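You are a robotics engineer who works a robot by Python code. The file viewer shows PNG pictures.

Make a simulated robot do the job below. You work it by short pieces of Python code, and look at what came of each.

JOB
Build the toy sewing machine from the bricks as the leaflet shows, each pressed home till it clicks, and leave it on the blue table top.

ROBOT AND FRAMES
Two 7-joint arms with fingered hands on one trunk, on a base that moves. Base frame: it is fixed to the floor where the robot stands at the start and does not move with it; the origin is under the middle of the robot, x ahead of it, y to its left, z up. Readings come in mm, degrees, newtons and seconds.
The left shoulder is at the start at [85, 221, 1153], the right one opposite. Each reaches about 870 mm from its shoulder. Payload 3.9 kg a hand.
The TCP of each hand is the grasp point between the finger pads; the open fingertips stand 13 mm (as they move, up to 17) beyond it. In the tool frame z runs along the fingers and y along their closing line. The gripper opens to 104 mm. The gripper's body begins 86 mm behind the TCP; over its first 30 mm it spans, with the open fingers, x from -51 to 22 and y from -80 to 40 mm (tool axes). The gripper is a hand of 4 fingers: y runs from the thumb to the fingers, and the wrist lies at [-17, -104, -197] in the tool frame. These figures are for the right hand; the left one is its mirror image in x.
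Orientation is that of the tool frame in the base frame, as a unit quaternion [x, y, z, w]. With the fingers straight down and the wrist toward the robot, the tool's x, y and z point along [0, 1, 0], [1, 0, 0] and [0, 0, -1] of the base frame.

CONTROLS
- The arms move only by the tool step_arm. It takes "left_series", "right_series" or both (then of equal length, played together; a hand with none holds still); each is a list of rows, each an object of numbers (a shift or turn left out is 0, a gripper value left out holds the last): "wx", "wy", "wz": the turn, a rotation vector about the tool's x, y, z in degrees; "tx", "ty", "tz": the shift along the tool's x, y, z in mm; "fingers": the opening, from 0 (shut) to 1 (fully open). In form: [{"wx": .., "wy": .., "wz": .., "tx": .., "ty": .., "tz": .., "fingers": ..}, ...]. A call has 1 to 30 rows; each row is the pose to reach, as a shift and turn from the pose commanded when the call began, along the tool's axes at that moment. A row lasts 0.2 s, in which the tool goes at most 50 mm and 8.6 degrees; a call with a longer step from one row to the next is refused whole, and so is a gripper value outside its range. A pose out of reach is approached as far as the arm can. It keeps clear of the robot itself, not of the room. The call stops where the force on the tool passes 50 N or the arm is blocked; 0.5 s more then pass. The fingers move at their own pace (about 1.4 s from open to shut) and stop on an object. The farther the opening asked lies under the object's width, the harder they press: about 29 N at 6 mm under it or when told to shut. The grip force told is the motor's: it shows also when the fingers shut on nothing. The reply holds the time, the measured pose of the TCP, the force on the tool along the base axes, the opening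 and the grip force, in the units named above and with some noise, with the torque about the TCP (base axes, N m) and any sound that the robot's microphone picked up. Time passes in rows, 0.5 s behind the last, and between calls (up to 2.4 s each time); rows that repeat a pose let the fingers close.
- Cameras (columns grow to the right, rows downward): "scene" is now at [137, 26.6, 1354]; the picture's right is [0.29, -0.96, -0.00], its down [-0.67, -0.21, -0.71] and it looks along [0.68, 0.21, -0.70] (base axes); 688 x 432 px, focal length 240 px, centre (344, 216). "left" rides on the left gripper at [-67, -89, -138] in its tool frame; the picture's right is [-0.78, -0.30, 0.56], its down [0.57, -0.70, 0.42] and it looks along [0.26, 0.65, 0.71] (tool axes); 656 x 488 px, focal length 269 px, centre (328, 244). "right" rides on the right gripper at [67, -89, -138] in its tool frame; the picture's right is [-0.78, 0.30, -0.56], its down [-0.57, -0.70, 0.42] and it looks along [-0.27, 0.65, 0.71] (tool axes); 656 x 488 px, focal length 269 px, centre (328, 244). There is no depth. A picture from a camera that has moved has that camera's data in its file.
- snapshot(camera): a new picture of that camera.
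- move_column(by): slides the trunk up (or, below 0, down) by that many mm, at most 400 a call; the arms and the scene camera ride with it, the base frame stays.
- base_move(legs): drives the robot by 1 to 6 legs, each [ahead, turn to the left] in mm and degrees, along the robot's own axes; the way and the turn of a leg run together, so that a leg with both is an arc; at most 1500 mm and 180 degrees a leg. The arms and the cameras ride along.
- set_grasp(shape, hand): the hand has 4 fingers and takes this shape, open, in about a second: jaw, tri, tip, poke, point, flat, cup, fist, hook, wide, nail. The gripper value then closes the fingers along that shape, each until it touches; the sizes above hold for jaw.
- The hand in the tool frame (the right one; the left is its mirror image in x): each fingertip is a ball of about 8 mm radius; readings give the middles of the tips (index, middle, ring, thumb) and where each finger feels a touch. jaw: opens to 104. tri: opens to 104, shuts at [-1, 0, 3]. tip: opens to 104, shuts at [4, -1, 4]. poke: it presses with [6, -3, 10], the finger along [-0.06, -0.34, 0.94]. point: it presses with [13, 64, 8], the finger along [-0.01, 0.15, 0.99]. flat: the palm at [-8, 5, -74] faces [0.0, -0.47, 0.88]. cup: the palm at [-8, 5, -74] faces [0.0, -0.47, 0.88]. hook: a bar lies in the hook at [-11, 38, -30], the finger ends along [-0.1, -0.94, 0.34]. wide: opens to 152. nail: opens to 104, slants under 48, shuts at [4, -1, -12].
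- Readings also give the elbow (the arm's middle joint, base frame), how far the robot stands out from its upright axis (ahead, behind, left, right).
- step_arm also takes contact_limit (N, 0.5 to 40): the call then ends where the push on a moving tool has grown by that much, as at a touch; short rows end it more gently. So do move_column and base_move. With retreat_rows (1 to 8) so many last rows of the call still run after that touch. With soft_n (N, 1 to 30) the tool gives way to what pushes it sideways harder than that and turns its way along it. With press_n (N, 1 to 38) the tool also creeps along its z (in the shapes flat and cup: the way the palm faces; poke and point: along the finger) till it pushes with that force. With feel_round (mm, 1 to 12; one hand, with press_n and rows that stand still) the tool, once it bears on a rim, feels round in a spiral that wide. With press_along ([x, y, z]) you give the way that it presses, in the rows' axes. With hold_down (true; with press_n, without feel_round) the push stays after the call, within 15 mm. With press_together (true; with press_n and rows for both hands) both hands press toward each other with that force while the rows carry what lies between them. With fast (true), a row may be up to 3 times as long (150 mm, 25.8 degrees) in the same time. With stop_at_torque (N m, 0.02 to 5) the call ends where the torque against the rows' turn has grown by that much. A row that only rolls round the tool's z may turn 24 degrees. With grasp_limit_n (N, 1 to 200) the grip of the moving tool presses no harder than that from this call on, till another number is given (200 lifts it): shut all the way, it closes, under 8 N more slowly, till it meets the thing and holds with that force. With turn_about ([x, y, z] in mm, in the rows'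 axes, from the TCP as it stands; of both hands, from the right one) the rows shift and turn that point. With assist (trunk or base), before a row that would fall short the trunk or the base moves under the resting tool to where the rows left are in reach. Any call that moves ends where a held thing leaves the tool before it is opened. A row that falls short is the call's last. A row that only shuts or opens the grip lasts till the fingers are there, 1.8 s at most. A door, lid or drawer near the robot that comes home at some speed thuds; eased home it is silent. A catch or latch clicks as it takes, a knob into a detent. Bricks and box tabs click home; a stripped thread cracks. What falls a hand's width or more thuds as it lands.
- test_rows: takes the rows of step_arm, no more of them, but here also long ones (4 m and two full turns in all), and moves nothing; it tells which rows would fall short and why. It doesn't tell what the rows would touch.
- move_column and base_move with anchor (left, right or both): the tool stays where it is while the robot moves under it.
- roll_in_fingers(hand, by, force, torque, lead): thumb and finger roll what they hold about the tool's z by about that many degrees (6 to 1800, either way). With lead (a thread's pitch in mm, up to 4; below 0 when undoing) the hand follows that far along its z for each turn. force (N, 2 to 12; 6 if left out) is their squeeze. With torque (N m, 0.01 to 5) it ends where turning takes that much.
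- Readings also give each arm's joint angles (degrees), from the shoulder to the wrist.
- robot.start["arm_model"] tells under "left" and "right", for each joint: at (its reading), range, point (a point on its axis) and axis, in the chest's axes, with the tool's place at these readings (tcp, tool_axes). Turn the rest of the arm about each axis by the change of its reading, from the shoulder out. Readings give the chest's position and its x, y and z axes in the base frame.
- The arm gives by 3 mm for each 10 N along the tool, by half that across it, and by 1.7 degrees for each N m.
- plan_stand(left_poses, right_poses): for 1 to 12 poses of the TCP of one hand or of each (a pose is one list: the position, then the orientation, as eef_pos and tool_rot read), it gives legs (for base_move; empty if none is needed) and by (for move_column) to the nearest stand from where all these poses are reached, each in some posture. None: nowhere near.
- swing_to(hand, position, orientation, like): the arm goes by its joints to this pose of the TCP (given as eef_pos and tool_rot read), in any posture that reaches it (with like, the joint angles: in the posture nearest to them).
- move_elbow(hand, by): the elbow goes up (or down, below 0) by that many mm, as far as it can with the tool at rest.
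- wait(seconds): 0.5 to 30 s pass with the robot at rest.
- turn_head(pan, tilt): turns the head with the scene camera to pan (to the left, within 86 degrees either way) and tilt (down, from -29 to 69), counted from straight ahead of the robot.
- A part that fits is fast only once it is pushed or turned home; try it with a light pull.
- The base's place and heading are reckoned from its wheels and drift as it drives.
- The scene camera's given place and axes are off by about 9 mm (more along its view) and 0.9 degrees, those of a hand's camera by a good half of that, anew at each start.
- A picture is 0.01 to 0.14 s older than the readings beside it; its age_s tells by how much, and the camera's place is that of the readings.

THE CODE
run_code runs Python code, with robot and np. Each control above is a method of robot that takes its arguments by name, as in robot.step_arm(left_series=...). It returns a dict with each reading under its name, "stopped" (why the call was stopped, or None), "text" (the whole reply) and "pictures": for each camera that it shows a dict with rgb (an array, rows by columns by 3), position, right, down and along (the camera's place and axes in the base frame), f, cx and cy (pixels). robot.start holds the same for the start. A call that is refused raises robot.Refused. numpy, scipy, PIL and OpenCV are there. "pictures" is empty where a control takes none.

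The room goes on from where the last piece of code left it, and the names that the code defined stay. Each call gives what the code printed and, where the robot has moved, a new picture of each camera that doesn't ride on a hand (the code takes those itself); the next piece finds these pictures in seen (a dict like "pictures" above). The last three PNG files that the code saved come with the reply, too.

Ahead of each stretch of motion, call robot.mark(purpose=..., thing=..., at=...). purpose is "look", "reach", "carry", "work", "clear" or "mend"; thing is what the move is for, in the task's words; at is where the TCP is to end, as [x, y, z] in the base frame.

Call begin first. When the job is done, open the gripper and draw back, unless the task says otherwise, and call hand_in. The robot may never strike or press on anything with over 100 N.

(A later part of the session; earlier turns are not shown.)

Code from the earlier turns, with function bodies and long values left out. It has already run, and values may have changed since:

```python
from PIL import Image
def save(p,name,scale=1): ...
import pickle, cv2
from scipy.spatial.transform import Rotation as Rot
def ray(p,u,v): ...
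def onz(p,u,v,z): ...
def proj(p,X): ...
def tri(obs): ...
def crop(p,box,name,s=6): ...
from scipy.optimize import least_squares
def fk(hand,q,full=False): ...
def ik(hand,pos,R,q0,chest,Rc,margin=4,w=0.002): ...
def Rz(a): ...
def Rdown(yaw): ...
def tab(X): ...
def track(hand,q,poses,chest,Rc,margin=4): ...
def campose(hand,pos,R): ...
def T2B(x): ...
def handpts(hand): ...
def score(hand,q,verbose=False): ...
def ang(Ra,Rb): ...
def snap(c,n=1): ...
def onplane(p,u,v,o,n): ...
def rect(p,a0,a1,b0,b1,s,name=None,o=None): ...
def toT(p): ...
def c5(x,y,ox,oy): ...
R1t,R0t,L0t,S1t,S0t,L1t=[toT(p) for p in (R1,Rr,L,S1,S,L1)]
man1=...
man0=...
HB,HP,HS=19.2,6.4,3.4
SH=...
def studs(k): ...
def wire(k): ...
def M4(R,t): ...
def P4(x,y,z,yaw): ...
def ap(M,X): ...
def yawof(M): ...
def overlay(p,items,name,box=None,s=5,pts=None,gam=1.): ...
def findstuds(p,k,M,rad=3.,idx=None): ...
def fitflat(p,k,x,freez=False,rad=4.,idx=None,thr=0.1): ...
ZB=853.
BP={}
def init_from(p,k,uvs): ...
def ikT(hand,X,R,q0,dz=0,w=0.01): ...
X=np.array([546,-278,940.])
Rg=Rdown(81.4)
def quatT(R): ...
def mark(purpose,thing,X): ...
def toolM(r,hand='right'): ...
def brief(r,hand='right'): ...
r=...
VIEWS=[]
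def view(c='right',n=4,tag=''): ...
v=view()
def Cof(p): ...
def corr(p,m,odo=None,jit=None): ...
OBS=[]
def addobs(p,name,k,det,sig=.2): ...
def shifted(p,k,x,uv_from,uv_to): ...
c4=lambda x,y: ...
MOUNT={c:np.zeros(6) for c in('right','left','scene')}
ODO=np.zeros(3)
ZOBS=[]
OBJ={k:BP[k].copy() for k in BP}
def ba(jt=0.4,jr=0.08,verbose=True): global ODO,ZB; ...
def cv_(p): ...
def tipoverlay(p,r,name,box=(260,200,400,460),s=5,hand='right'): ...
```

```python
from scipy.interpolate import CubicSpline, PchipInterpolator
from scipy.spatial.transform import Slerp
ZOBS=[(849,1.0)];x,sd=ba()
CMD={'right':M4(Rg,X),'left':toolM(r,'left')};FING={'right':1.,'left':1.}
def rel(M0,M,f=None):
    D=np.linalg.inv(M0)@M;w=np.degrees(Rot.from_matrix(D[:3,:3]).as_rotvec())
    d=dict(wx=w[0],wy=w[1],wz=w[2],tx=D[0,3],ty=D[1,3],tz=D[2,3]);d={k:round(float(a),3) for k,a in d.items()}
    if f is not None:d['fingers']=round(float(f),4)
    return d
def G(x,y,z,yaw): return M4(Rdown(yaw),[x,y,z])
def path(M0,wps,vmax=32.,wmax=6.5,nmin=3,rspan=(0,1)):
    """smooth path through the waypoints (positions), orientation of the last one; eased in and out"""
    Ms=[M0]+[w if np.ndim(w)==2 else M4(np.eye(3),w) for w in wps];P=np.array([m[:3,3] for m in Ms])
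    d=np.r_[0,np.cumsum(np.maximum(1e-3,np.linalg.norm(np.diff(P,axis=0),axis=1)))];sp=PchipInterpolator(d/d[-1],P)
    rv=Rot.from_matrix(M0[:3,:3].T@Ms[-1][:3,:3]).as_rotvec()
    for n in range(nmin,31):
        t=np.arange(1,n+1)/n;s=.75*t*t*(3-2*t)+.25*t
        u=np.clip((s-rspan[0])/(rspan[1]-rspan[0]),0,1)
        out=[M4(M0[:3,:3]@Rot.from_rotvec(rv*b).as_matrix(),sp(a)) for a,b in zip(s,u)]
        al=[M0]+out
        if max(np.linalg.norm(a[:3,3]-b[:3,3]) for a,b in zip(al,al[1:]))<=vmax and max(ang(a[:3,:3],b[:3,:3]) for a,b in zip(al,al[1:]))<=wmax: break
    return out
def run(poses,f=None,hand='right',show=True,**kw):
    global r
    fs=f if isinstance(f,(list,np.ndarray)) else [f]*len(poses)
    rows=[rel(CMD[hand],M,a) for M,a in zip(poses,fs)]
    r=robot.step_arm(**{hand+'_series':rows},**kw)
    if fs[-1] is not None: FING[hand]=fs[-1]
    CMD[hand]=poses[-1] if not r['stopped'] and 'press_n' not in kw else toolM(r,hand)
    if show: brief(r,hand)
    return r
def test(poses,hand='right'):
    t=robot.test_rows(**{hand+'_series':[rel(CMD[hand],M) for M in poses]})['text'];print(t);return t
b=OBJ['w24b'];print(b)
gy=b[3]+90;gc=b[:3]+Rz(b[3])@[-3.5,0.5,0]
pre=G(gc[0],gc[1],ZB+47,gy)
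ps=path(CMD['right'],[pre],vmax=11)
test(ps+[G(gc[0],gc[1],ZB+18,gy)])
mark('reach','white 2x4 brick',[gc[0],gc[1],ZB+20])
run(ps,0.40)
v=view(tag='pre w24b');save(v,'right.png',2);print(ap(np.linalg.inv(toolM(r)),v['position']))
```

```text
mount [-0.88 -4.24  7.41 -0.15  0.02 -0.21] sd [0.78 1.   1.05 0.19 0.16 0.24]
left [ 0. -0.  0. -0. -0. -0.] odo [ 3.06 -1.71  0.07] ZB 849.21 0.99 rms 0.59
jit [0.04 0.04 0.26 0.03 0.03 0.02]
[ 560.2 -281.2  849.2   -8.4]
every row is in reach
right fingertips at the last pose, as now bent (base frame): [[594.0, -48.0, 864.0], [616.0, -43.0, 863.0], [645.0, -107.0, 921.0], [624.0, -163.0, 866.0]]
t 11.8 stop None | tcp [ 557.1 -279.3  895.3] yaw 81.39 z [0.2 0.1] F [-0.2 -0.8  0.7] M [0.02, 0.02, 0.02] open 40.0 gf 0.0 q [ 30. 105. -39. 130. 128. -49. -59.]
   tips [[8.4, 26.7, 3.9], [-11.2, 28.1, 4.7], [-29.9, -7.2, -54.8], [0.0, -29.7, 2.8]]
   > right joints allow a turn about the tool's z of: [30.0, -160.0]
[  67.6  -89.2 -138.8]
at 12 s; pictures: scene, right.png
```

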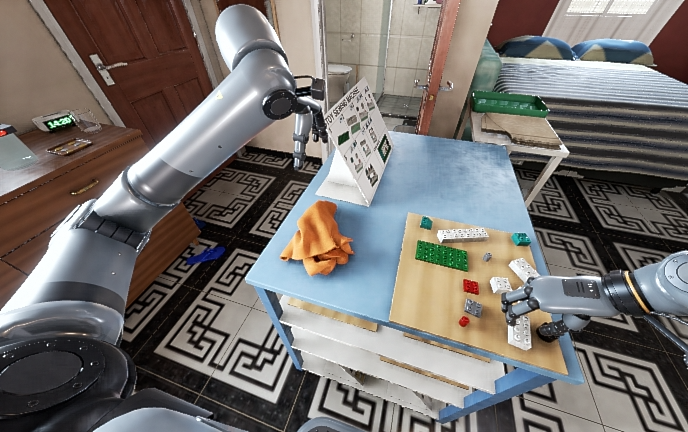

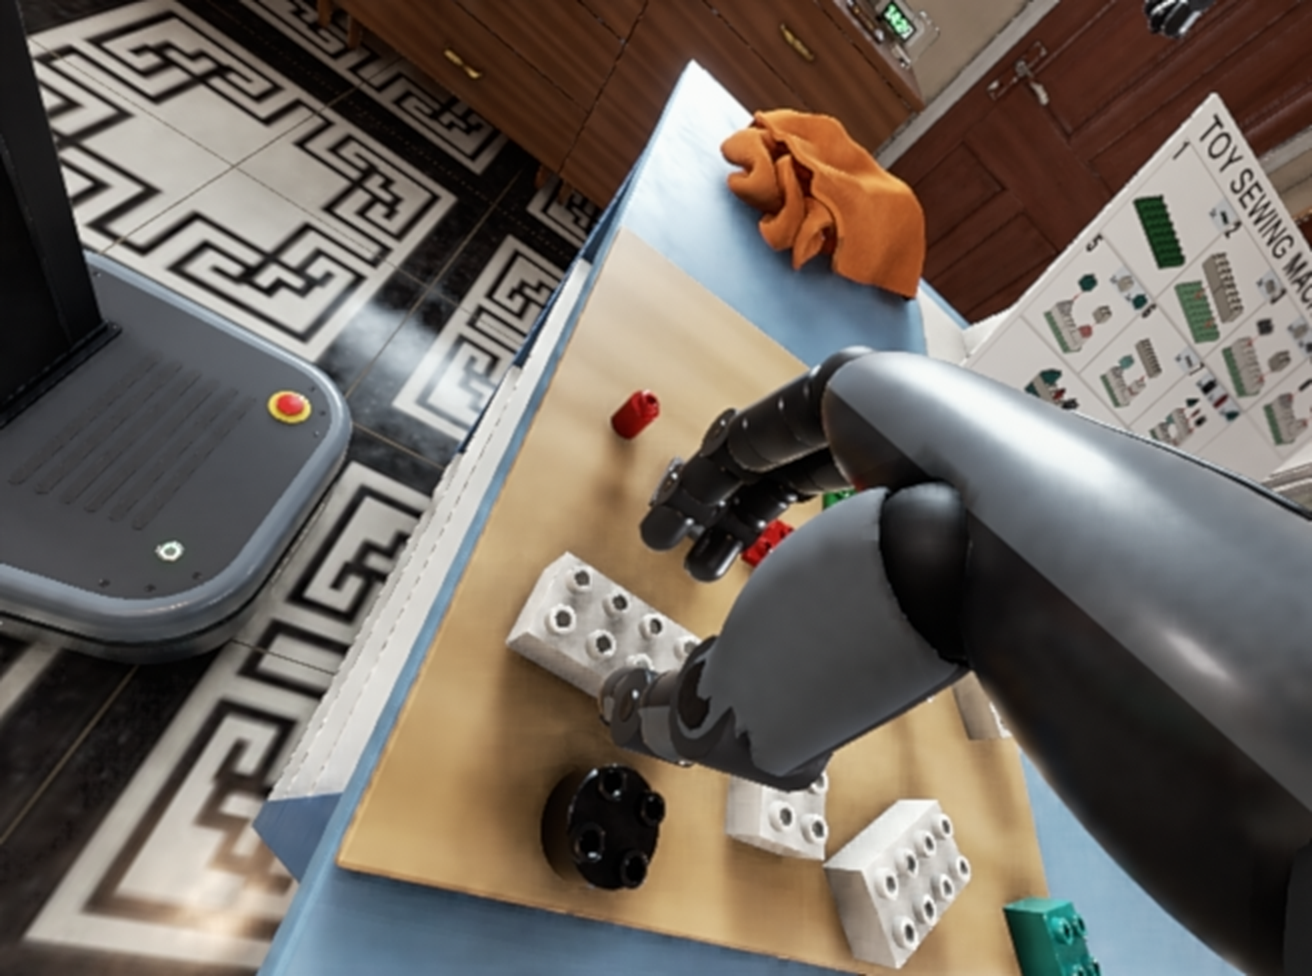

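```python
CN=np.array([[-0.7766,-0.5725,-0.2628],[0.2977,-0.7012,0.6478],[-0.5552,0.4249,0.715]]);_u,_s,_v=np.linalg.svd(CN);CN=_u@_v
TCN=M4(CN,[67,-89,-138.])
def toolV(p): return M4(Cof(p),p['position'])@np.linalg.inv(TCN)
def desc(M): return f"{np.round(M[:3,3],2).tolist()} yaw {np.degrees(np.arctan2(M[1,1],M[0,1])):.2f} tilt {np.round(M[:2,2]*57.3,2).tolist()}"
print([robot.snapshot(camera='right')['pictures']['right']['position'].tolist() for i in range(4)])
print(desc(toolV(v)),'| cmd',desc(CMD['right']))
palm=np.array([(412,200),(425,172),(700,265),(700,520),(590,490),(480,335),(405,398),(335,385),(332,330),(375,275),(410,245)],np.float32)
def hidden(p,uv,r_):
    if p['cam']!='right': return False
    if cv2.pointPolygonTest(palm,(float(uv[0]),float(uv[1])),True)>-3: return True
    q=cv_(p);M=toolV(p)
    for t,base,w in zip(r_['right_fingertips'],[(385,212),(390,240),None,(350,355)],[13,13,0,19]):
        if base is None or t[2]<-30: continue
        a=proj(q,ap(M,t));b=np.array(base,float);s=np.clip((uv-a)@(b-a)/((b-a)@(b-a)),0,1)
        if np.linalg.norm(uv-a-s*(b-a))<w+3*s: return True
    return False
def observe(p,names,thr=.25,rad=3.,add=True):
    q=cv_(p);allp=[]
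    for n in names:
        k=n.split('#')[0];M=P4(*OBJ[n])
        idx=[i for i,s in enumerate(studs(k)) if not hidden(p,proj(q,ap(M,s)),r)]
        det=[d for d in findstuds(q,k,M,rad,idx) if d[2]>thr]
        if not det: continue
        off=np.array([onz(q,*d[1],ap(M,studs(k)[d[0]])[2])-ap(M,studs(k)[d[0]]) for d in det])[:,:2]
        md=np.median(off,0);det=[d for d,o in zip(det,off) if np.linalg.norm(o-md)<1.0]
        print(n,len(det),'offset',np.round(md,2).tolist())
        if add: addobs(p,n,k,det,.2 if k not in('black','teal') else .4)
        allp+=[d[1] for d in det]
    return allp
pts=observe(v,['w24b','black','spool','w22b','w24a','teal']);x,sd=ba()
for k in ['w24b','black']:print(k,OBJ[k])
overlay(cv_(v),[(k,P4(*OBJ[k])) for k in ['w24b','spool','w24a','teal','w22b','black']],'a.png',box=(235,180,535,488),s=4,pts=pts)
tipoverlay(v,r,'b.png',box=(280,220,400,400),s=6)
```

```text
[[560.4, -201.6, 1033.7], [560.4, -201.6, 1033.7], [560.4, -201.6, 1033.7], [560.4, -201.6, 1033.7]]
[556.56, -279.62, 896.0] yaw 81.34 tilt [0.24, -0.02] | cmd [556.83, -280.2, 896.21] yaw 81.60 tilt [0.0, 0.0]
w24b 5 offset [-0.8, 1.15]
black 3 offset [-0.4, 0.51]
spool 1 offset [-0.85, 1.96]
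w22b 2 offset [0.17, 0.76]
w24a 8 offset [0.72, 0.67]
teal 2 offset [1.04, 1.33]
mount [-0.84 -3.45  7.6  -0.14  0.01 -0.2 ] sd [0.74 0.98 1.02 0.19 0.15 0.24]
left [ 0.  0. -0. -0.  0. -0.] odo [ 3.25 -1.57  0.07] ZB 849.24 0.99 rms 0.65
jit [0.75 0.21 0.99 0.05 0.04 0.03]
w24b [ 559.9 -281.5  849.2   -8.4]
black [ 571.  -334.9  849.2  -12.6]
at 12 s; pictures: a.png, b.png
```

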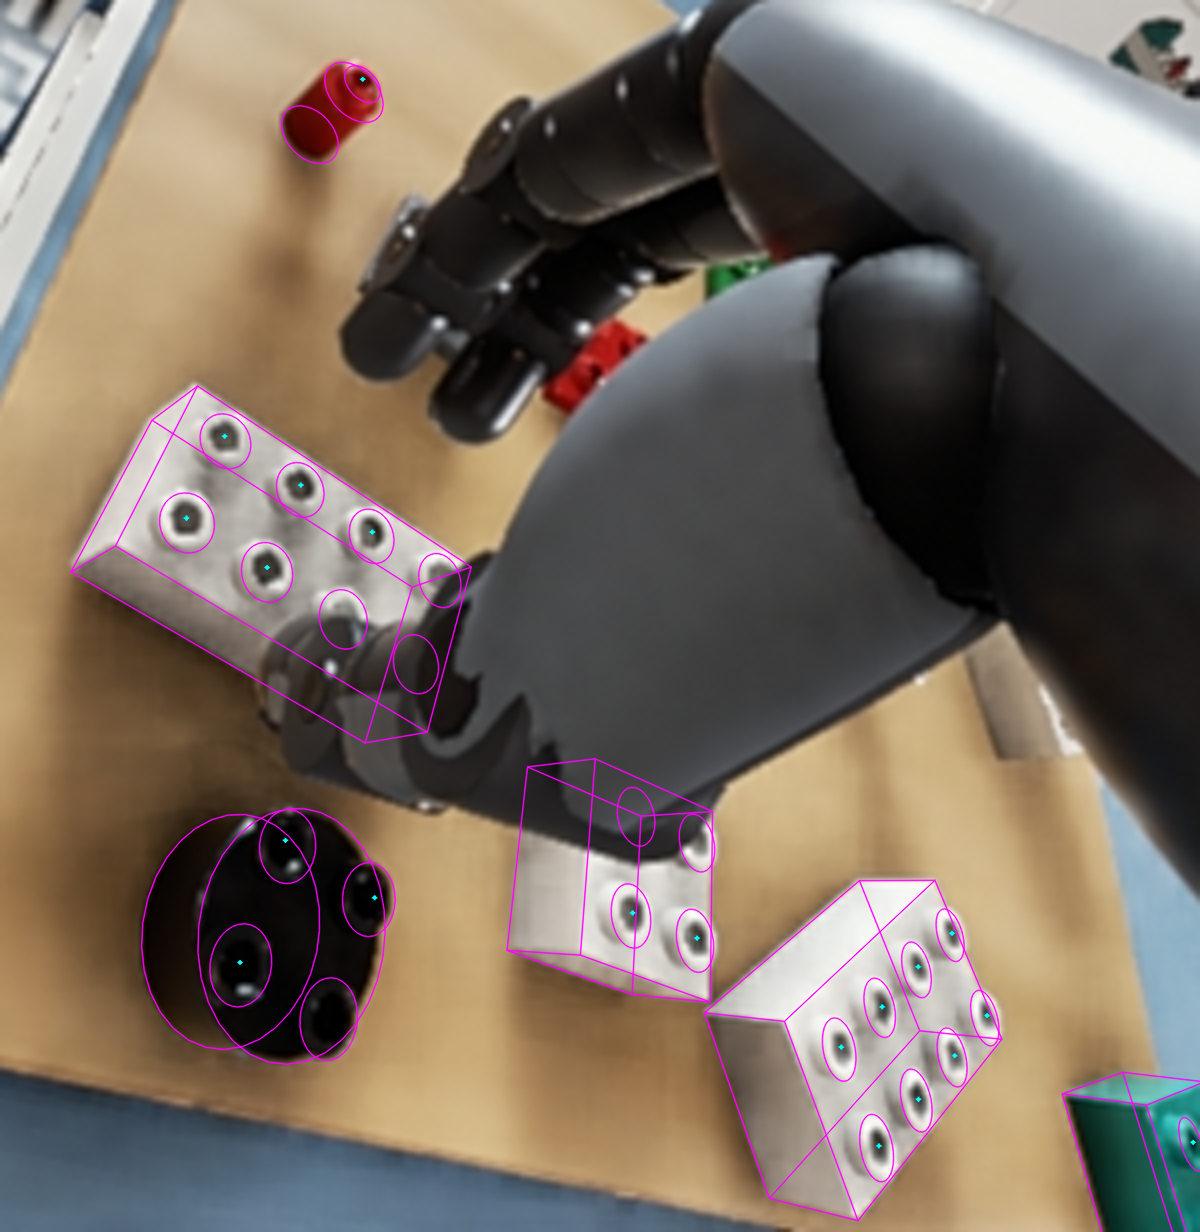

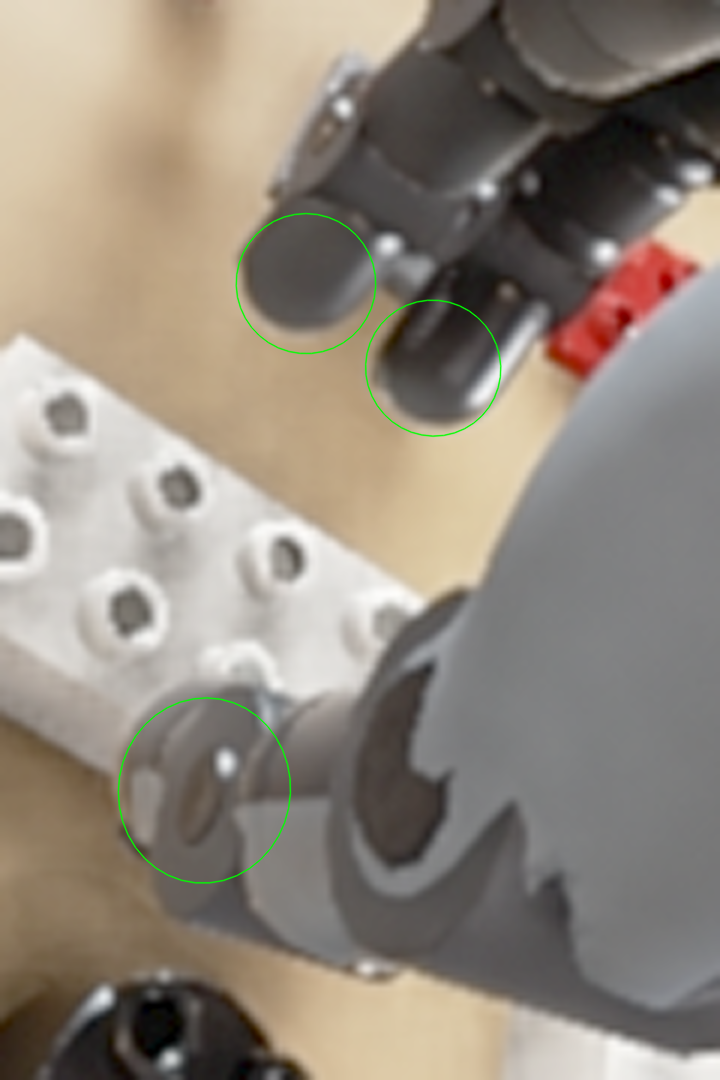

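```python
b=OBJ['w24b'];gy=b[3]+90;gc=b[:3]+Rz(b[3])@[-3.5,1.0,0]
g=G(gc[0],gc[1],ZB+18,gy)
run(path(CMD['right'],[g],vmax=10),contact_limit=5)
if not r['stopped']:
    run([CMD['right']],0.0)
v=view(tag='grasp w24b');print(desc(toolV(v)))
overlay(cv_(v),[('w24b',P4(*OBJ['w24b']))],'a.png',box=(240,200,420,400),s=6)
```

```text
t 13.3 stop None | tcp [ 557.2 -279.4  866.3] yaw 81.39 z [0.2 0.1] F [ 0.4 -0.3 -0.1] M [0.01, 0.04, 0.0] open 40.7 gf 0.0 q [ 28. 102. -41. 129. 124. -47. -59.]
   tips [[9.9, 29.2, 4.2], [-11.2, 28.1, 4.7], [-29.7, -7.3, -54.7], [0.0, -29.7, 2.8]]
   > right joints allow a turn about the tool's z of: [30.0, -160.0]
t 14.8 stop None | tcp [ 557.2 -279.5  866.5] yaw 81.39 z [ 0.2 -0.1] F [ 0.  -0.2  0.3] M [-0.04, -0.02, -0.02] open 24.4 gf 28.5 q [ 28. 102. -41. 129. 124. -47. -59.]
   tips [[8.5, 21.3, 4.6], [-11.7, 20.6, 3.8], [-30.0, -6.9, -60.2], [-0.5, -20.6, 1.8]]
   > right_touch: [[9.0, 15.6, 4.5], [-11.6, 16.4, 4.2], -, [-1.1, -15.1, 2.0]]
   > right joints allow a turn about the tool's z of: [30.0, -160.0]
[556.75, -280.51, 867.01] yaw 81.35 tilt [0.33, 0.04]
at 15 s; pictures: scene, a.png
```

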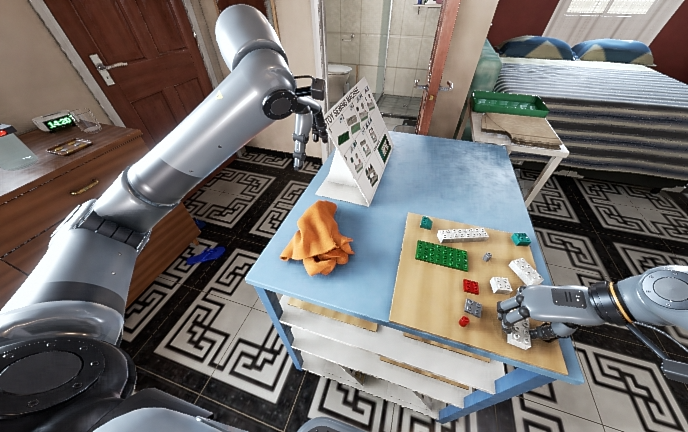

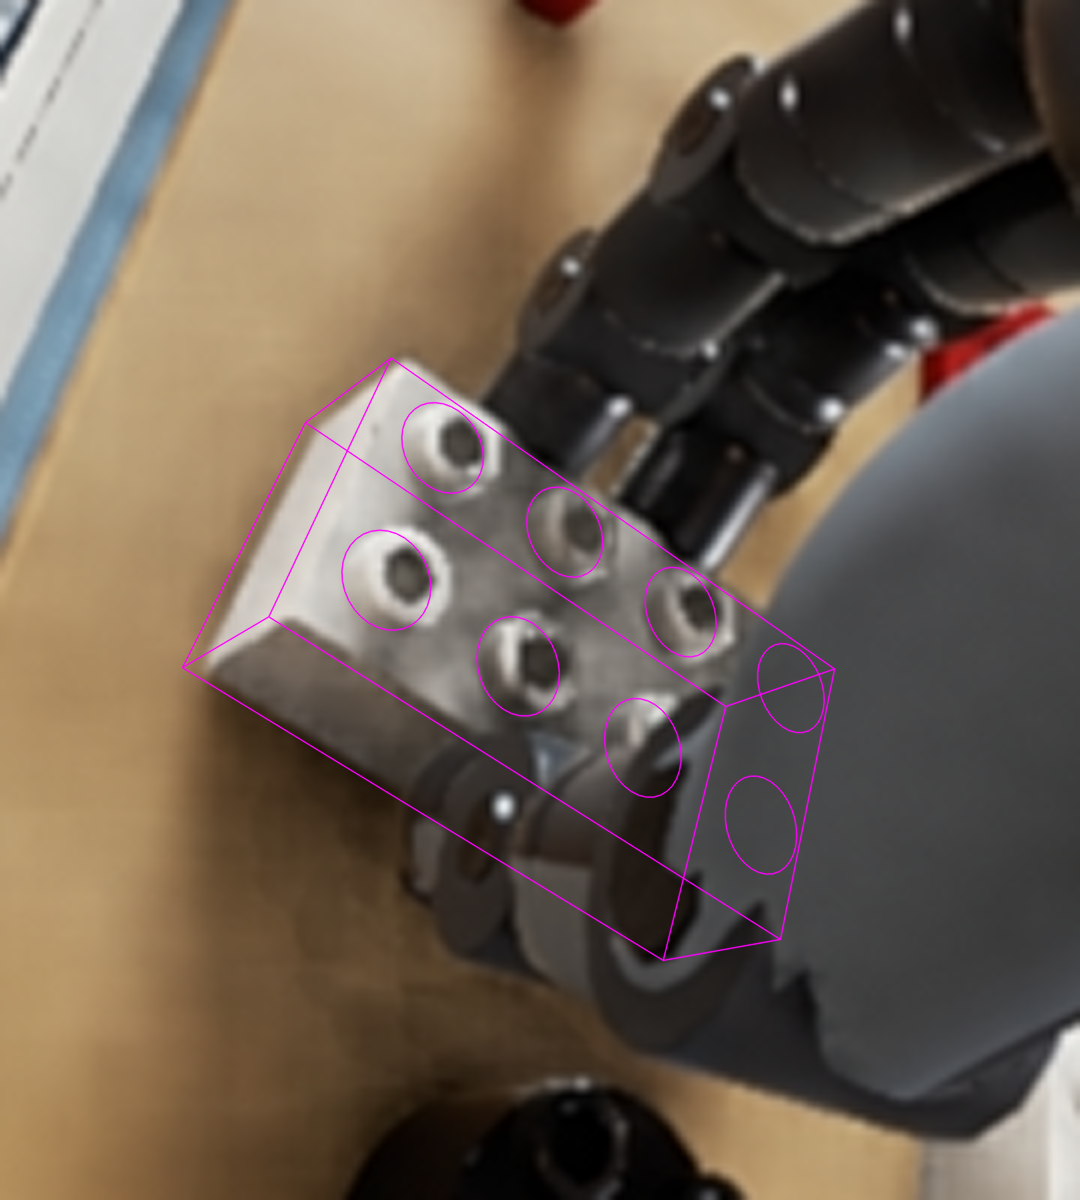

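```python
v['r']=r
def pnp(p,names):
    q=cv_(p);Xs=[];Us=[]
    for o in OBS:
        if o[0] is p and o[1] in names: Xs.append(ap(P4(*OBJ[o[1]]),studs(o[2])[o[3]]));Us.append(o[4])
    Xs=np.vstack(Xs);Us=np.vstack(Us)
    s=least_squares(lambda j:np.r_[((proj(corr(p,MOUNT['right'],None,j),Xs)-Us)/.2).ravel(),j[3:]/.05],np.zeros(6),loss='soft_l1')
    return s.x
pts=observe(v,['black','spool','w22b','w24a','teal'])
for w in VIEWS[:3]:
    j=pnp(w,['w24b','greyp','black','spool','w22b','w24a','teal']);print(desc(toolV(w)),'vis',np.round(toolV(w)[:3,3]+j[:3],2).tolist(),np.round(j[3:],2).tolist())
print(desc(CMD['right']));save(v,'right.png',2)
```

```text
black 2 offset [2.1, -0.98]
spool 1 offset [1.07, 0.97]
w22b 3 offset [2.16, -0.36]
w24a 5 offset [2.57, -0.55]
[547.0, -278.27, 938.26] yaw 81.39 tilt [0.33, -0.08] vis [546.26, -277.99, 939.05] [-0.01, -0.02, 0.02]
[556.56, -279.62, 896.0] yaw 81.34 tilt [0.24, -0.02] vis [557.22, -279.79, 894.86] [-0.0, -0.03, -0.02]
[556.75, -280.51, 867.01] yaw 81.35 tilt [0.33, 0.04] vis [555.74, -279.23, 865.54] [-0.01, -0.1, -0.15]
[556.56, -279.97, 867.24] yaw 81.60 tilt [0.0, 0.0]
at 15 s; pictures: right.png
```

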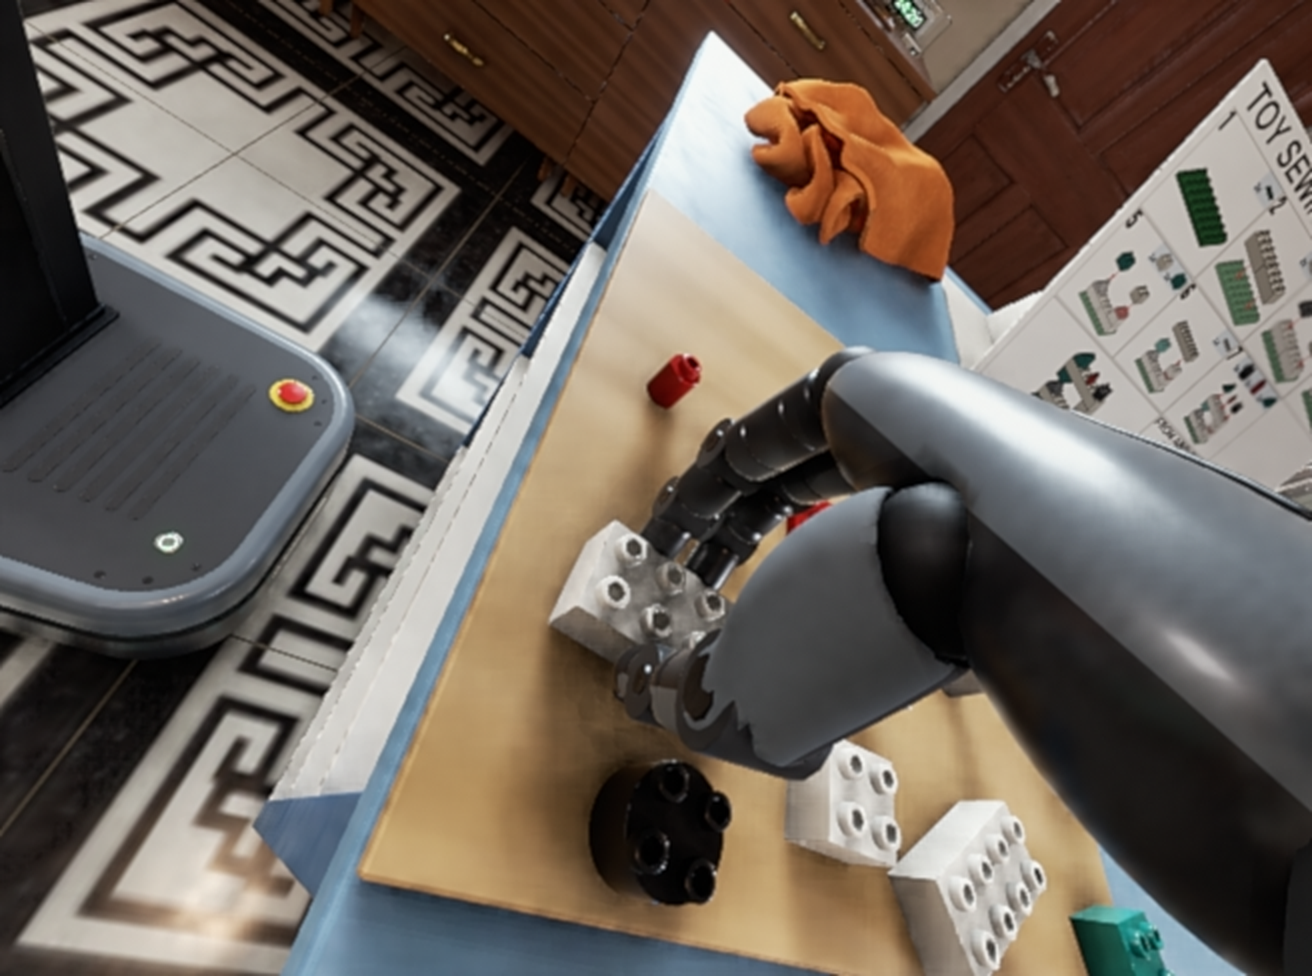

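```python
def prims(k):
    nx,ny,h=SH[k];a,b=nx*8-.1,ny*8-.1;P=[]
    if k in('black','needle','spool'):P.append(('c',0,0,a,0,h))
    else:
        pl=[([1,0,0],a),([-1,0,0],a),([0,1,0],b),([0,-1,0],b),([0,0,1],h),([0,0,-1],0)]
        if k=='slope':
            n=np.array([-(h-3.4),0,a]);n=n/np.linalg.norm(n);pl.append((n,n[2]*h))
        P.append(('p',np.array([q[0] for q in pl],float),np.array([q[1] for q in pl],float)))
    for s in studs(k):P.append(('c',s[0],s[1],4.8,h,h+HS))
    return P
def occluded(cam,X,items,eps=.6,grow=0.):
    hid=np.zeros(len(X),bool)
    for k,M in items:
        Mi=np.linalg.inv(M);o=ap(Mi,cam);D=ap(Mi,X)-o;Ln_=np.linalg.norm(D,axis=1);D=D/Ln_[:,None];D=np.where(np.abs(D)<1e-9,1e-9,D)
        for pr in prims(k):
            if pr[0]=='p':
                den=D@pr[1].T;t=(pr[2]+grow-pr[1]@o)/den
                t0=np.where(den<0,t,-1e9).max(1);t1=np.where(den>0,t,1e9).min(1)
            else:
                _,cx,cy,R_,z0,z1=pr;oc=o[:2]-[cx,cy];A=(D[:,:2]**2).sum(1);B=D[:,:2]@oc;disc=B*B-A*(oc@oc-(R_+grow)**2);sq=np.sqrt(np.maximum(disc,0))
                ta,tb=(z0-o[2])/D[:,2],(z1+grow-o[2])/D[:,2]
                t0=np.maximum((-B-sq)/A,np.minimum(ta,tb));t1=np.minimum((-B+sq)/A,np.maximum(ta,tb))
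            hid|=(np.minimum(t1,Ln_)-t0>eps)
    return hid
def edgepts(k,M,cam,step=1.5,bottom=True):
    E=wire(k)[:len(wire(k))-len(studs(k))];X=[];T=[]
    if k in('black','needle','spool'):
        o=ap(np.linalg.inv(M),cam);a=SH[k][0]*8-.1;d=np.hypot(o[0],o[1]);ph=np.arctan2(o[1],o[0])
        for sg in(-1,1):
            t=ph+sg*np.arccos(a/d);E.append(np.array([[a*np.cos(t),a*np.sin(t),0],[a*np.cos(t),a*np.sin(t),HB]]))
    for e in E:
        for a,b in zip(e,e[1:]):
            if not bottom and a[2]==0 and b[2]==0: continue
            l=np.linalg.norm(b-a)
            ss=[.5*l] if l<4.5 else np.arange(2,l-1.99,step)
            for s in ss:X.append(a+(b-a)*s/l);T.append((b-a)/l)
    return np.array(X),np.array(T)
def measure(q,k,M,others,rr,rad,srad,bottom=True,useedges=True,thr=.2,ethr=5):
    items=[(k,M)]+others;cam=np.array(q['position']);H,W=q['rgb'].shape[:2]
    S_=studs(k);Sw=ap(M,S_);hs=occluded(cam,Sw,others,grow=3.)
    idx=[i for i in range(len(S_)) if not hs[i] and not hidden(q['raw'],proj(q,Sw[i]),rr)]
    det=[d for d in findstuds(q,k,M,srad,idx) if d[2]>thr]
    out=dict(S=S_[[d[0] for d in det]].reshape(-1,3),U=np.array([d[1] for d in det]).reshape(-1,2),X=np.zeros((0,3)),N=np.zeros((0,2)),V=np.zeros((0,2)))
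    if not useedges: return out
    X,T=edgepts(k,M,cam,bottom=bottom);Xw=ap(M,X);uv=proj(q,Xw);t=proj(q,ap(M,X+T))-uv;t/=np.linalg.norm(t,axis=1)[:,None];n=np.c_[-t[:,1],t[:,0]]
    ok=~occluded(cam,Xw,items)&(uv[:,0]>6)&(uv[:,0]<W-6)&(uv[:,1]>6)&(uv[:,1]<H-6)
    ok&=np.array([not hidden(q['raw'],u,rr) for u in uv])
    X,uv,t,n=X[ok],uv[ok],t[ok],n[ok]
    if len(X)==0: return out
    s=np.arange(-rad-.5,rad+.51,.25);im=q['rgb'].astype(np.float32)
    pr=0
    for a in(-1,0,1):
        Pq=(uv[:,None]+n[:,None]*s[None,:,None]+a*t[:,None]-.5).astype(np.float32);pr=pr+cv2.remap(im,Pq[...,0],Pq[...,1],cv2.INTER_CUBIC)/3
    g=np.linalg.norm(pr[:,4:]-pr[:,:-4],axis=2)/np.sqrt(3);ss=s[2:-2]
    j=(g*np.exp(-.5*(ss/(rad*1.2))**2)).argmax(1);I=np.arange(len(j));good=(j>0)&(j<len(ss)-1)&(g[I,j]>ethr)
    w=np.maximum(0,g-.6*g[I,j][:,None])*(np.abs(ss[None]-ss[j][:,None])<1.3);d=(w*ss).sum(1)/np.maximum(1e-9,w.sum(1))
    out.update(X=X[good],N=n[good],V=(uv+n*d[:,None])[good]);return out
def resid(q,M,m,ss=.2,se=.5):
    return np.r_[((proj(q,ap(M,m['S']))-m['U'])/ss).ravel(),((proj(q,ap(M,m['X']))-m['V'])*m['N']).sum(1)/se]
def dM(M,x,c=(0,0,10)):
    c=ap(M,c);R=Rot.from_rotvec(np.radians(x[3:])).as_matrix();return M4(R@M[:3,:3],R@(M[:3,3]-c)+c+x[:3])
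def camv(p):
    q=cv_(p);q['raw']=p;return q
def fit6(p,parts,M0,sig,others=[],sched=((4,4),(2.5,2.5),(1.5,2),(1.5,2)),c=(0,0,10),**kw):
    """parts: list of (kind, pose in the group's frame); returns the group's pose"""
    q=camv(p);x=np.zeros(6);sig=np.array(sig,float)
    for it,(rad,srad) in enumerate(sched):
        M=dM(M0,x,c);al=[(k,M@m) for k,m in parts]
        ms=[measure(q,k,M@m,others+al[:i]+al[i+1:],p['r'],rad,srad,**kw) for i,(k,m) in enumerate(parts)]
        f=lambda y:np.concatenate([resid(q,dM(M0,y,c)@m,me) for (k,m),me in zip(parts,ms)]+[y/sig])
        s=least_squares(f,x,loss='soft_l1' if it==0 else 'cauchy',f_scale=1.5);x=s.x
    sd=np.sqrt(np.diag(np.linalg.pinv(s.jac.T@s.jac)))
    print('  fit',[k for k,m in parts][:3],'d',np.round(x,2).tolist(),'sd',np.round(sd,2).tolist(),'n',sum(len(m['S']) for m in ms),sum(len(m['X']) for m in ms),'med',np.median(np.abs(s.fun)).round(2))
    return dM(M0,x,c),np.vstack([np.vstack([m['U'],m['V']]) for m in ms])
def bdesc(M): return f"{np.round(M[:3,3],2).tolist()} yaw {yawof(M):.2f} lean {np.round(M[:2,2]*57.3,2).tolist()}"
I4=np.eye(4)
Mb,pts=fit6(v,[('w24b',I4)],P4(*OBJ['w24b']),[3,3,3,2,2,2]);print(bdesc(Mb))
overlay(cv_(v),[('w24b',Mb)],'a.png',pts=pts)
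w=VIEWS[1];w['r']=dict(right_fingertips=[[8.4,26.7,3.9],[-11.2,28.1,4.7],[-29.9,-7.2,-54.8],[0.0,-29.7,2.8]])
M1,pts=fit6(w,[('w24b',I4)],P4(*OBJ['w24b']),[3,3,3,2,2,2]);print(bdesc(M1))
M1,pts=fit6(w,[('w24a',I4)],P4(*OBJ['w24a']),[3,3,3,2,2,2]);print(bdesc(M1))
overlay(cv_(w),[('w24a',M1)],'b.png',pts=pts)
```

```text
fit ['w24b'] d [1.49, 0.38, 1.12, -1.37, 0.47, 0.48] sd [0.17, 0.23, 0.45, 0.34, 0.32, 0.2] n 3 86 med 0.3
[561.29, -281.33, 850.37] yaw -7.93 lean [0.46, 1.37]
  fit ['w24b'] d [-0.55, 0.29, 0.19, -0.25, 0.44, 0.28] sd [0.13, 0.19, 0.41, 0.31, 0.27, 0.18] n 5 132 med 0.24
[559.25, -281.22, 849.43] yaw -8.12 lean [0.44, 0.25]
  fit ['w24a'] d [0.26, 0.3, -0.03, 1.06, 0.19, 0.53] sd [0.41, 0.08, 0.29, 0.19, 0.22, 0.14] n 8 190 med 0.35
[714.21, -322.65, 849.22] yaw 34.22 lean [0.2, -1.06]
at 15 s; pictures: a.png, b.png
```

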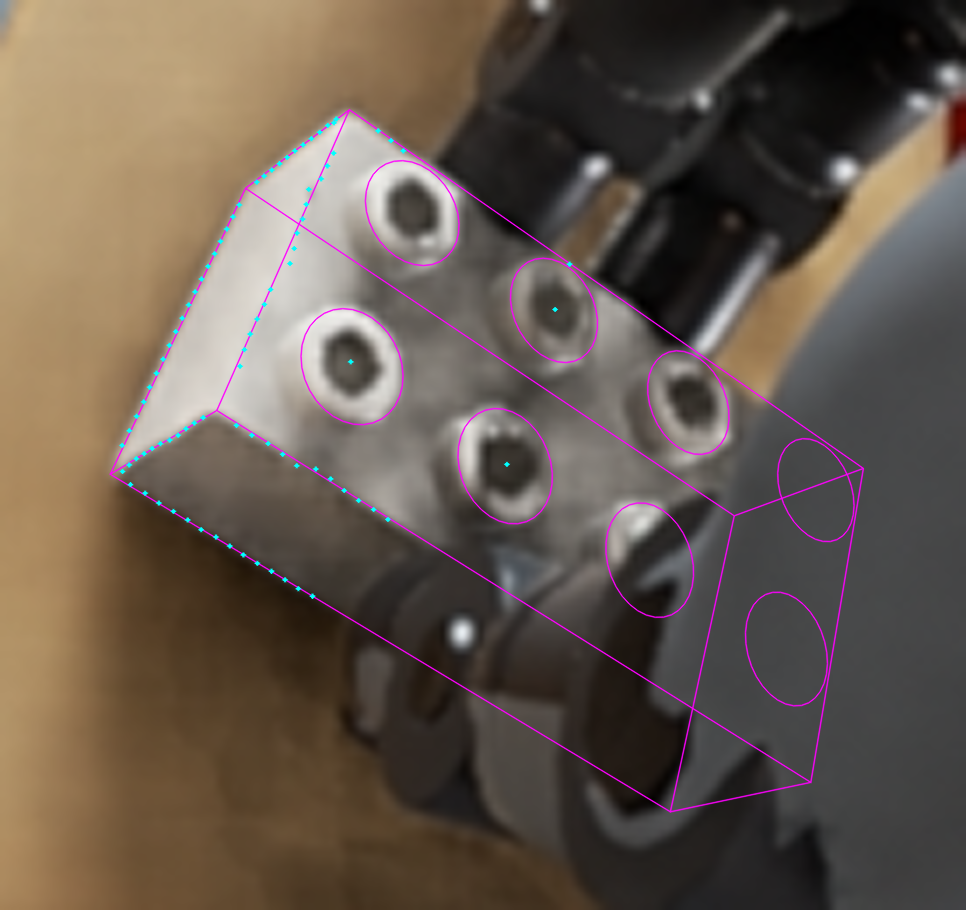

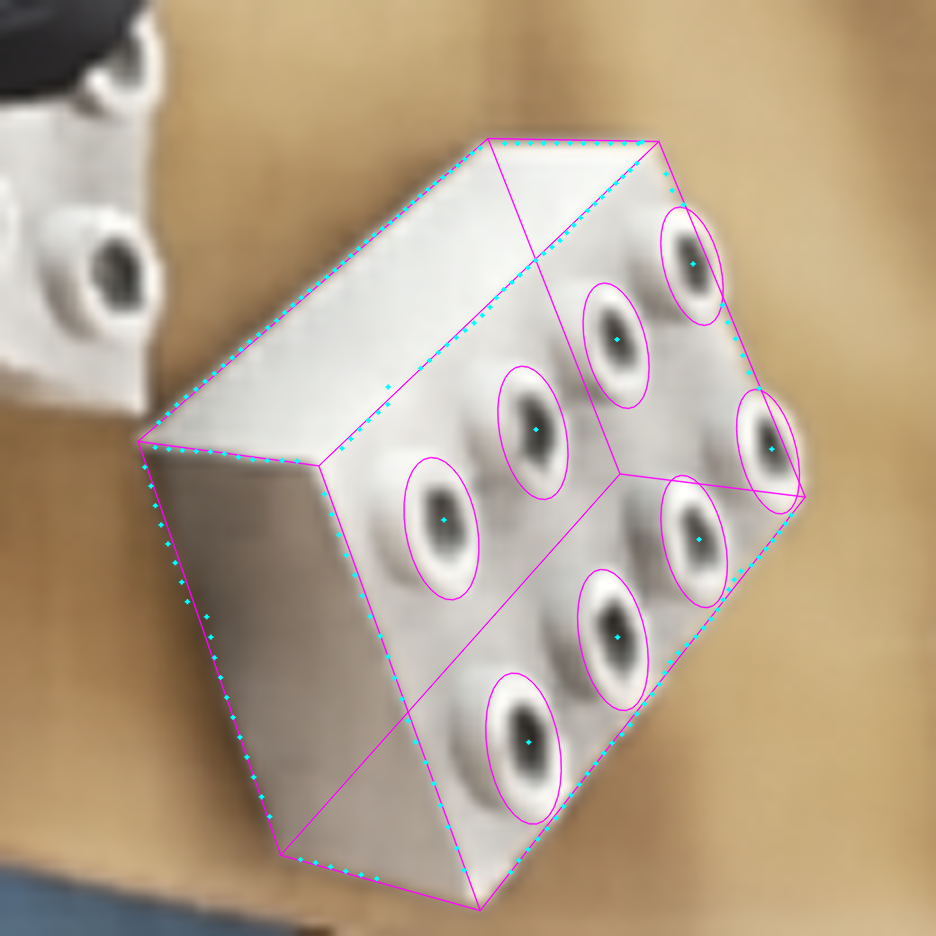

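```python
HELDFIT=[False]
def hidden(p,uv,r_):
    if p['cam']!='right': return False
    if cv2.pointPolygonTest(palm,(float(uv[0]),float(uv[1])),True)>-3: return True
    if 'caps' not in p or p.get('capsr') is not r_:
        q=cv_(p);M=toolV(p);p['caps']=[];p['capsr']=r_
        for i,(t,base,w) in enumerate(zip(r_['right_fingertips'],[(375,215),(385,245),None,(350,355)],[13,13,0,19])):
            if base is None or t[2]<-30: continue
            p['caps'].append((i,proj(q,ap(M,t)),np.array(base,float),w))
    for i,a,b,w in p['caps']:
        if HELDFIT[0] and i<3: continue
        s=np.clip((uv-a)@(b-a)/((b-a)@(b-a)),0,1)
        if np.linalg.norm(uv-a-s*(b-a))<w+3*s: return True
    return False
def fitheld(p,k,M0,sig=(3,3,2,.4,.4,2),**kw):
    HELDFIT[0]=True
    try: return fit6(p,[(k,I4)],M0,sig,**kw)
    finally: HELDFIT[0]=False
Mb,pts=fitheld(v,'w24b',P4(*OBJ['w24b']));print(bdesc(Mb))
HOLD=np.linalg.inv(toolV(v))@Mb;print(np.round(HOLD,3))
# model frame: x along the plate from the needle end (robot's right) to the column end, y toward the robot; origin under the plate's middle
GM=P4(*OBJ['green'])
def seat(col,row,z,yaw=0): return P4((col-3.5)*16,row*16,z,yaw)
SEAT=dict(w24b=seat(5.5,0,HP),w24a=seat(1.5,0,HP),w22a=seat(6.5,0,HP+HB),greyp=seat(.5,0,HP+HB),redp=seat(6.5,0,HP+2*HB),needle=seat(1,-.5,2*HP+HB),
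 w22b=seat(6.5,0,2*HP+2*HB),teal=seat(.5,0,2*HP+2*HB),w28=seat(3.5,0,2*HP+3*HB),slope=seat(.5,0,2*HP+4*HB),spool=seat(4,-.5,2*HP+4*HB),black=seat(6.5,0,2*HP+4*HB))
def symm(k): return [0,180] if k in('w24a','w24b','w28') else [0] if k=='slope' else [0,90,180,270]
def target(k,G_,yawpref=0):
    c=[G_@SEAT[k]@P4(0,0,0,a) for a in symm(k)]
    def ty(M):
        T=M@np.linalg.inv(HOLD);return abs((np.degrees(np.arctan2(T[1,1],T[0,1]))-yawpref+180)%360-180)
    return min(c,key=ty)
def up(M,dz): return M4(M[:3,:3],M[:3,3]+[0,0,dz])
def level(T): return G(*T[:3,3],np.degrees(np.arctan2(T[1,1],T[0,1])))
Tg=level(target('w24b',GM)@np.linalg.inv(HOLD));print(desc(Tg))
c0=CMD['right'][:3,3];t0=Tg[:3,3]
ps=path(CMD['right'],[c0+[0,0,25],c0+(t0-c0)*.15+[0,0,52],c0+(t0-c0)*.8+[0,0,48],up(Tg,11)],rspan=(.12,.92))
print(len(ps));test(ps)
mark('carry','white 2x4 brick',t0)
run(ps)
_view=view
def view(c='right',n=4,tag=''):
    p=_view(c,n,tag);p['r']=r;p['cmd']=CMD['right'].copy();return p
v=view(tag='hover w24b');print(desc(toolV(v)),'|',desc(CMD['right']));save(v,'right.png',2)
```

```text
fit ['w24b'] d [1.67, 0.55, 0.53, -1.5, 0.72, 0.38] sd [0.16, 0.24, 0.44, 0.35, 0.29, 0.2] n 4 108 med 0.36
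[561.42, -281.19, 849.78] yaw -8.02 lean [0.71, 1.5]
[[-1.   0.  -0.  -4.6]
 [ 0.   1.   0.   0. ]
 [ 0.   0.  -1.  17.3]
 [ 0.   0.   0.   1. ]]
[711.33, -92.23, 872.83] yaw -1.12 tilt [0.0, 0.0]
22
every row is in reach
right fingertips at the last pose, as now bent (base frame): [[725.0, 135.0, 880.0], [730.0, 116.0, 880.0], [709.0, 90.0, 944.0], [687.0, 114.0, 882.0]]
t 19.7 stop None | tcp [711.9 -92.6 884.6] yaw -1.16 z [-0.2  0. ] F [-0.2  1.3 -0.1] M [-0.02, -0.01, -0.03] open 24.0 gf 28.8 q [ 50.  49. -60. 118.  31. -83.  76.]
   tips [[8.5, 21.3, 4.6], [-11.7, 20.6, 3.8], [-30.0, -4.7, -64.5], [0.6, -20.8, 2.0]]
   > right_touch: [[9.2, 16.0, 4.2], [-11.2, 16.3, 4.3], -, [0.1, -15.8, 2.1]]
   > right joints allow a turn about the tool's z of: [100.0, -230.0]
[711.29, -91.71, 883.72] yaw -1.22 tilt [-0.13, -0.1] | [711.33, -92.23, 883.83] yaw -1.12 tilt [0.0, 0.0]
at 20 s; pictures: scene, right.png
```

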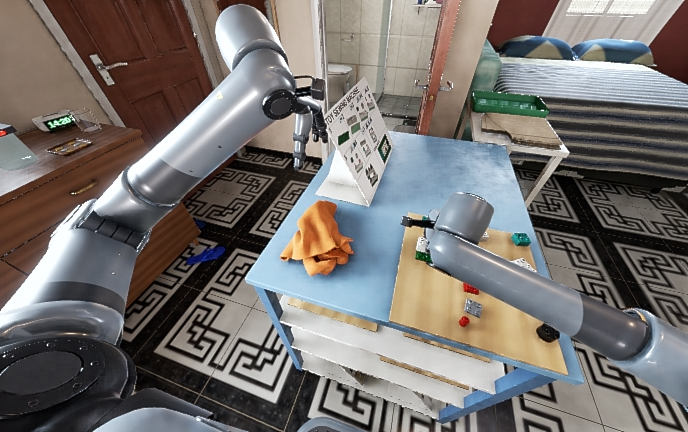

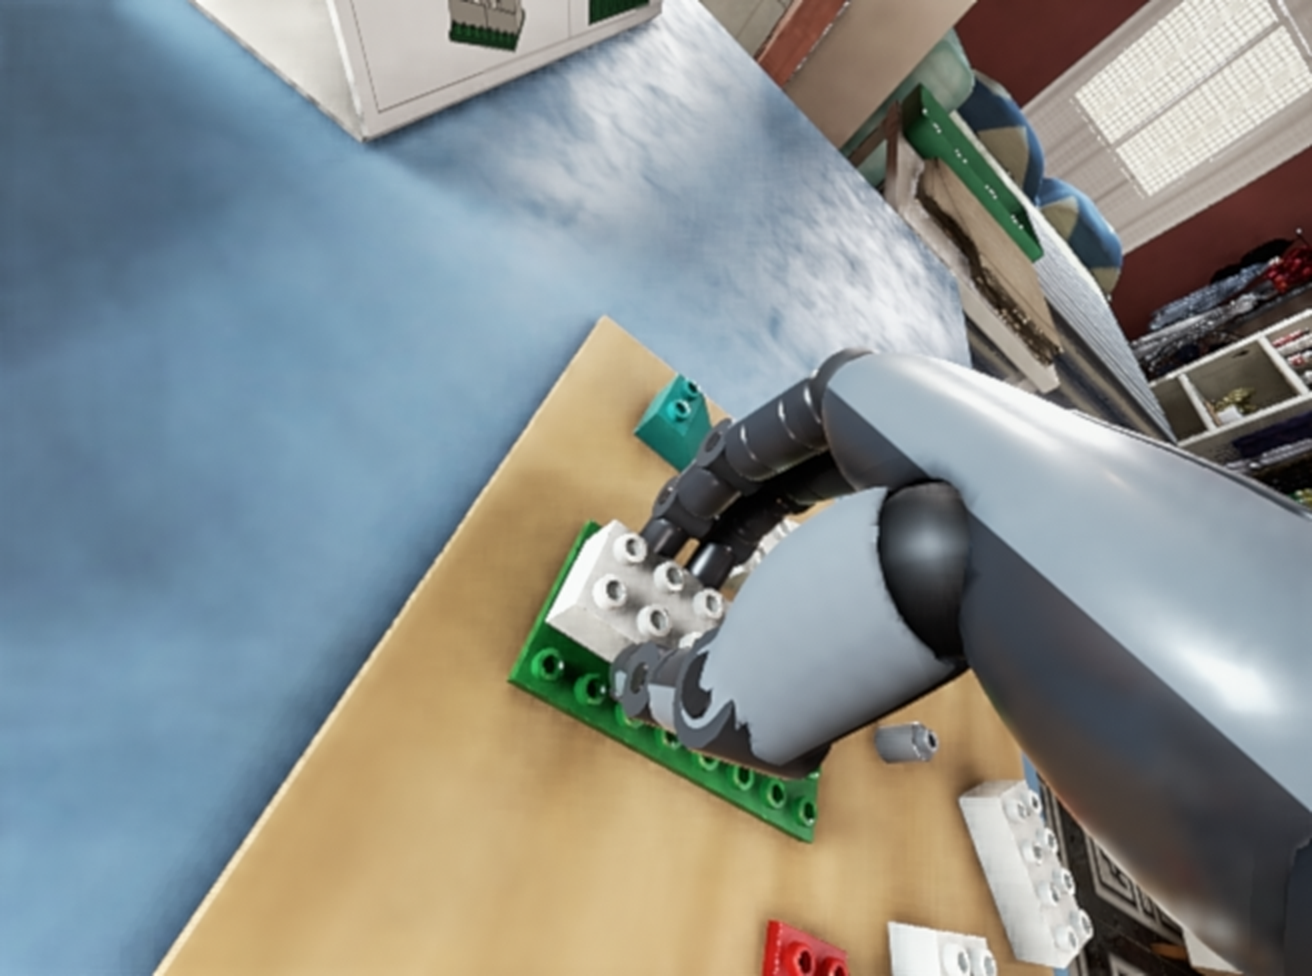

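```python
def rob(x,c=1.5): return np.sign(x)*c*np.sqrt(np.log1p((x/c)**2))
def fit6(p,parts,M0,sig,others=[],sched=((4,4),(2.5,2.5),(1.5,2),(1.5,2)),c=(0,0,10),quiet=False,**kw):
    q=camv(p);x=np.zeros(6);sig=np.array(sig,float)
    for it,(rad,srad) in enumerate(sched):
        M=dM(M0,x,c);al=[(k,M@m) for k,m in parts]
        ms=[measure(q,k,M@m,others+al[:i]+al[i+1:],p['r'],rad,srad,**kw) for i,(k,m) in enumerate(parts)]
        f=lambda y:np.concatenate([rob(resid(q,dM(M0,y,c)@m,me,.2,.8),6 if it==0 else 1.5) for (k,m),me in zip(parts,ms)]+[y/sig])
        s=least_squares(f,x);x=s.x
    sd=np.sqrt(np.diag(np.linalg.pinv(s.jac.T@s.jac)))
    if not quiet: print('  fit',[k for k,m in parts][:3],'d',np.round(x,2).tolist(),'sd',np.round(sd,2).tolist(),'n',sum(len(m['S']) for m in ms),sum(len(m['X']) for m in ms),'med',np.median(np.abs(s.fun)).round(2))
    return dM(M0,x,c),np.vstack([np.vstack([m['U'],m['V']]) for m in ms])
Mb,p1=fitheld(v,'w24b',toolV(v)@HOLD,sig=(2,2,1,.5,.5,1));print(bdesc(Mb))
Gv,p2=fit6(v,[('green',I4)],GM,[2,2,1.5,.1,.1,.3],others=[('w24b',Mb)],c=(0,0,6));print(bdesc(Gv))
Gv2,_=fit6(v,[('green',I4)],GM,[2,2,1.5,.1,.1,.3],others=[('w24b',Mb)],c=(0,0,6),useedges=False);print(bdesc(Gv2))
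print('brick in seat frame',bdesc(np.linalg.inv(target('w24b',Gv))@Mb))
overlay(cv_(v),[('w24b',Mb),('green',Gv)],'a.png',pts=np.vstack([p1,p2]))
pts=observe(v,['green','redp','w22a','w24a','needle','slope'],add=False)
```

```text
fit ['w24b'] d [0.18, 0.36, -0.96, -0.03, 0.4, -0.77] sd [0.3, 0.17, 0.47, 0.31, 0.35, 0.27] n 4 107 med 0.31
[711.27, -96.0, 865.51] yaw -91.37 lean [2.18, -0.73]
  fit ['green'] d [1.4, -2.75, -2.66, 0.01, -0.07, 0.14] sd [0.12, 0.17, 0.39, 0.1, 0.1, 0.07] n 2 204 med 0.43
[712.89, -131.84, 846.58] yaw 89.65 lean [-0.07, -0.01]
  fit ['green'] d [0.21, 0.61, 1.3, -0.02, 0.0, 0.28] sd [0.14, 0.23, 0.37, 0.1, 0.1, 0.09] n 3 0 med 0.28
[711.68, -128.48, 850.54] yaw 89.79 lean [0.0, 0.02]
brick in seat frame [-3.83, -1.81, 12.53] yaw -1.02 lean [0.71, 2.26]
green 3 offset [0.46, -0.14]
redp 1 offset [0.57, -0.92]
w22a 1 offset [0.77, -1.08]
w24a 6 offset [0.7, -1.24]
needle 1 offset [0.9, -1.42]
slope 2 offset [1.2, -0.44]
at 20 s; pictures: a.png
```

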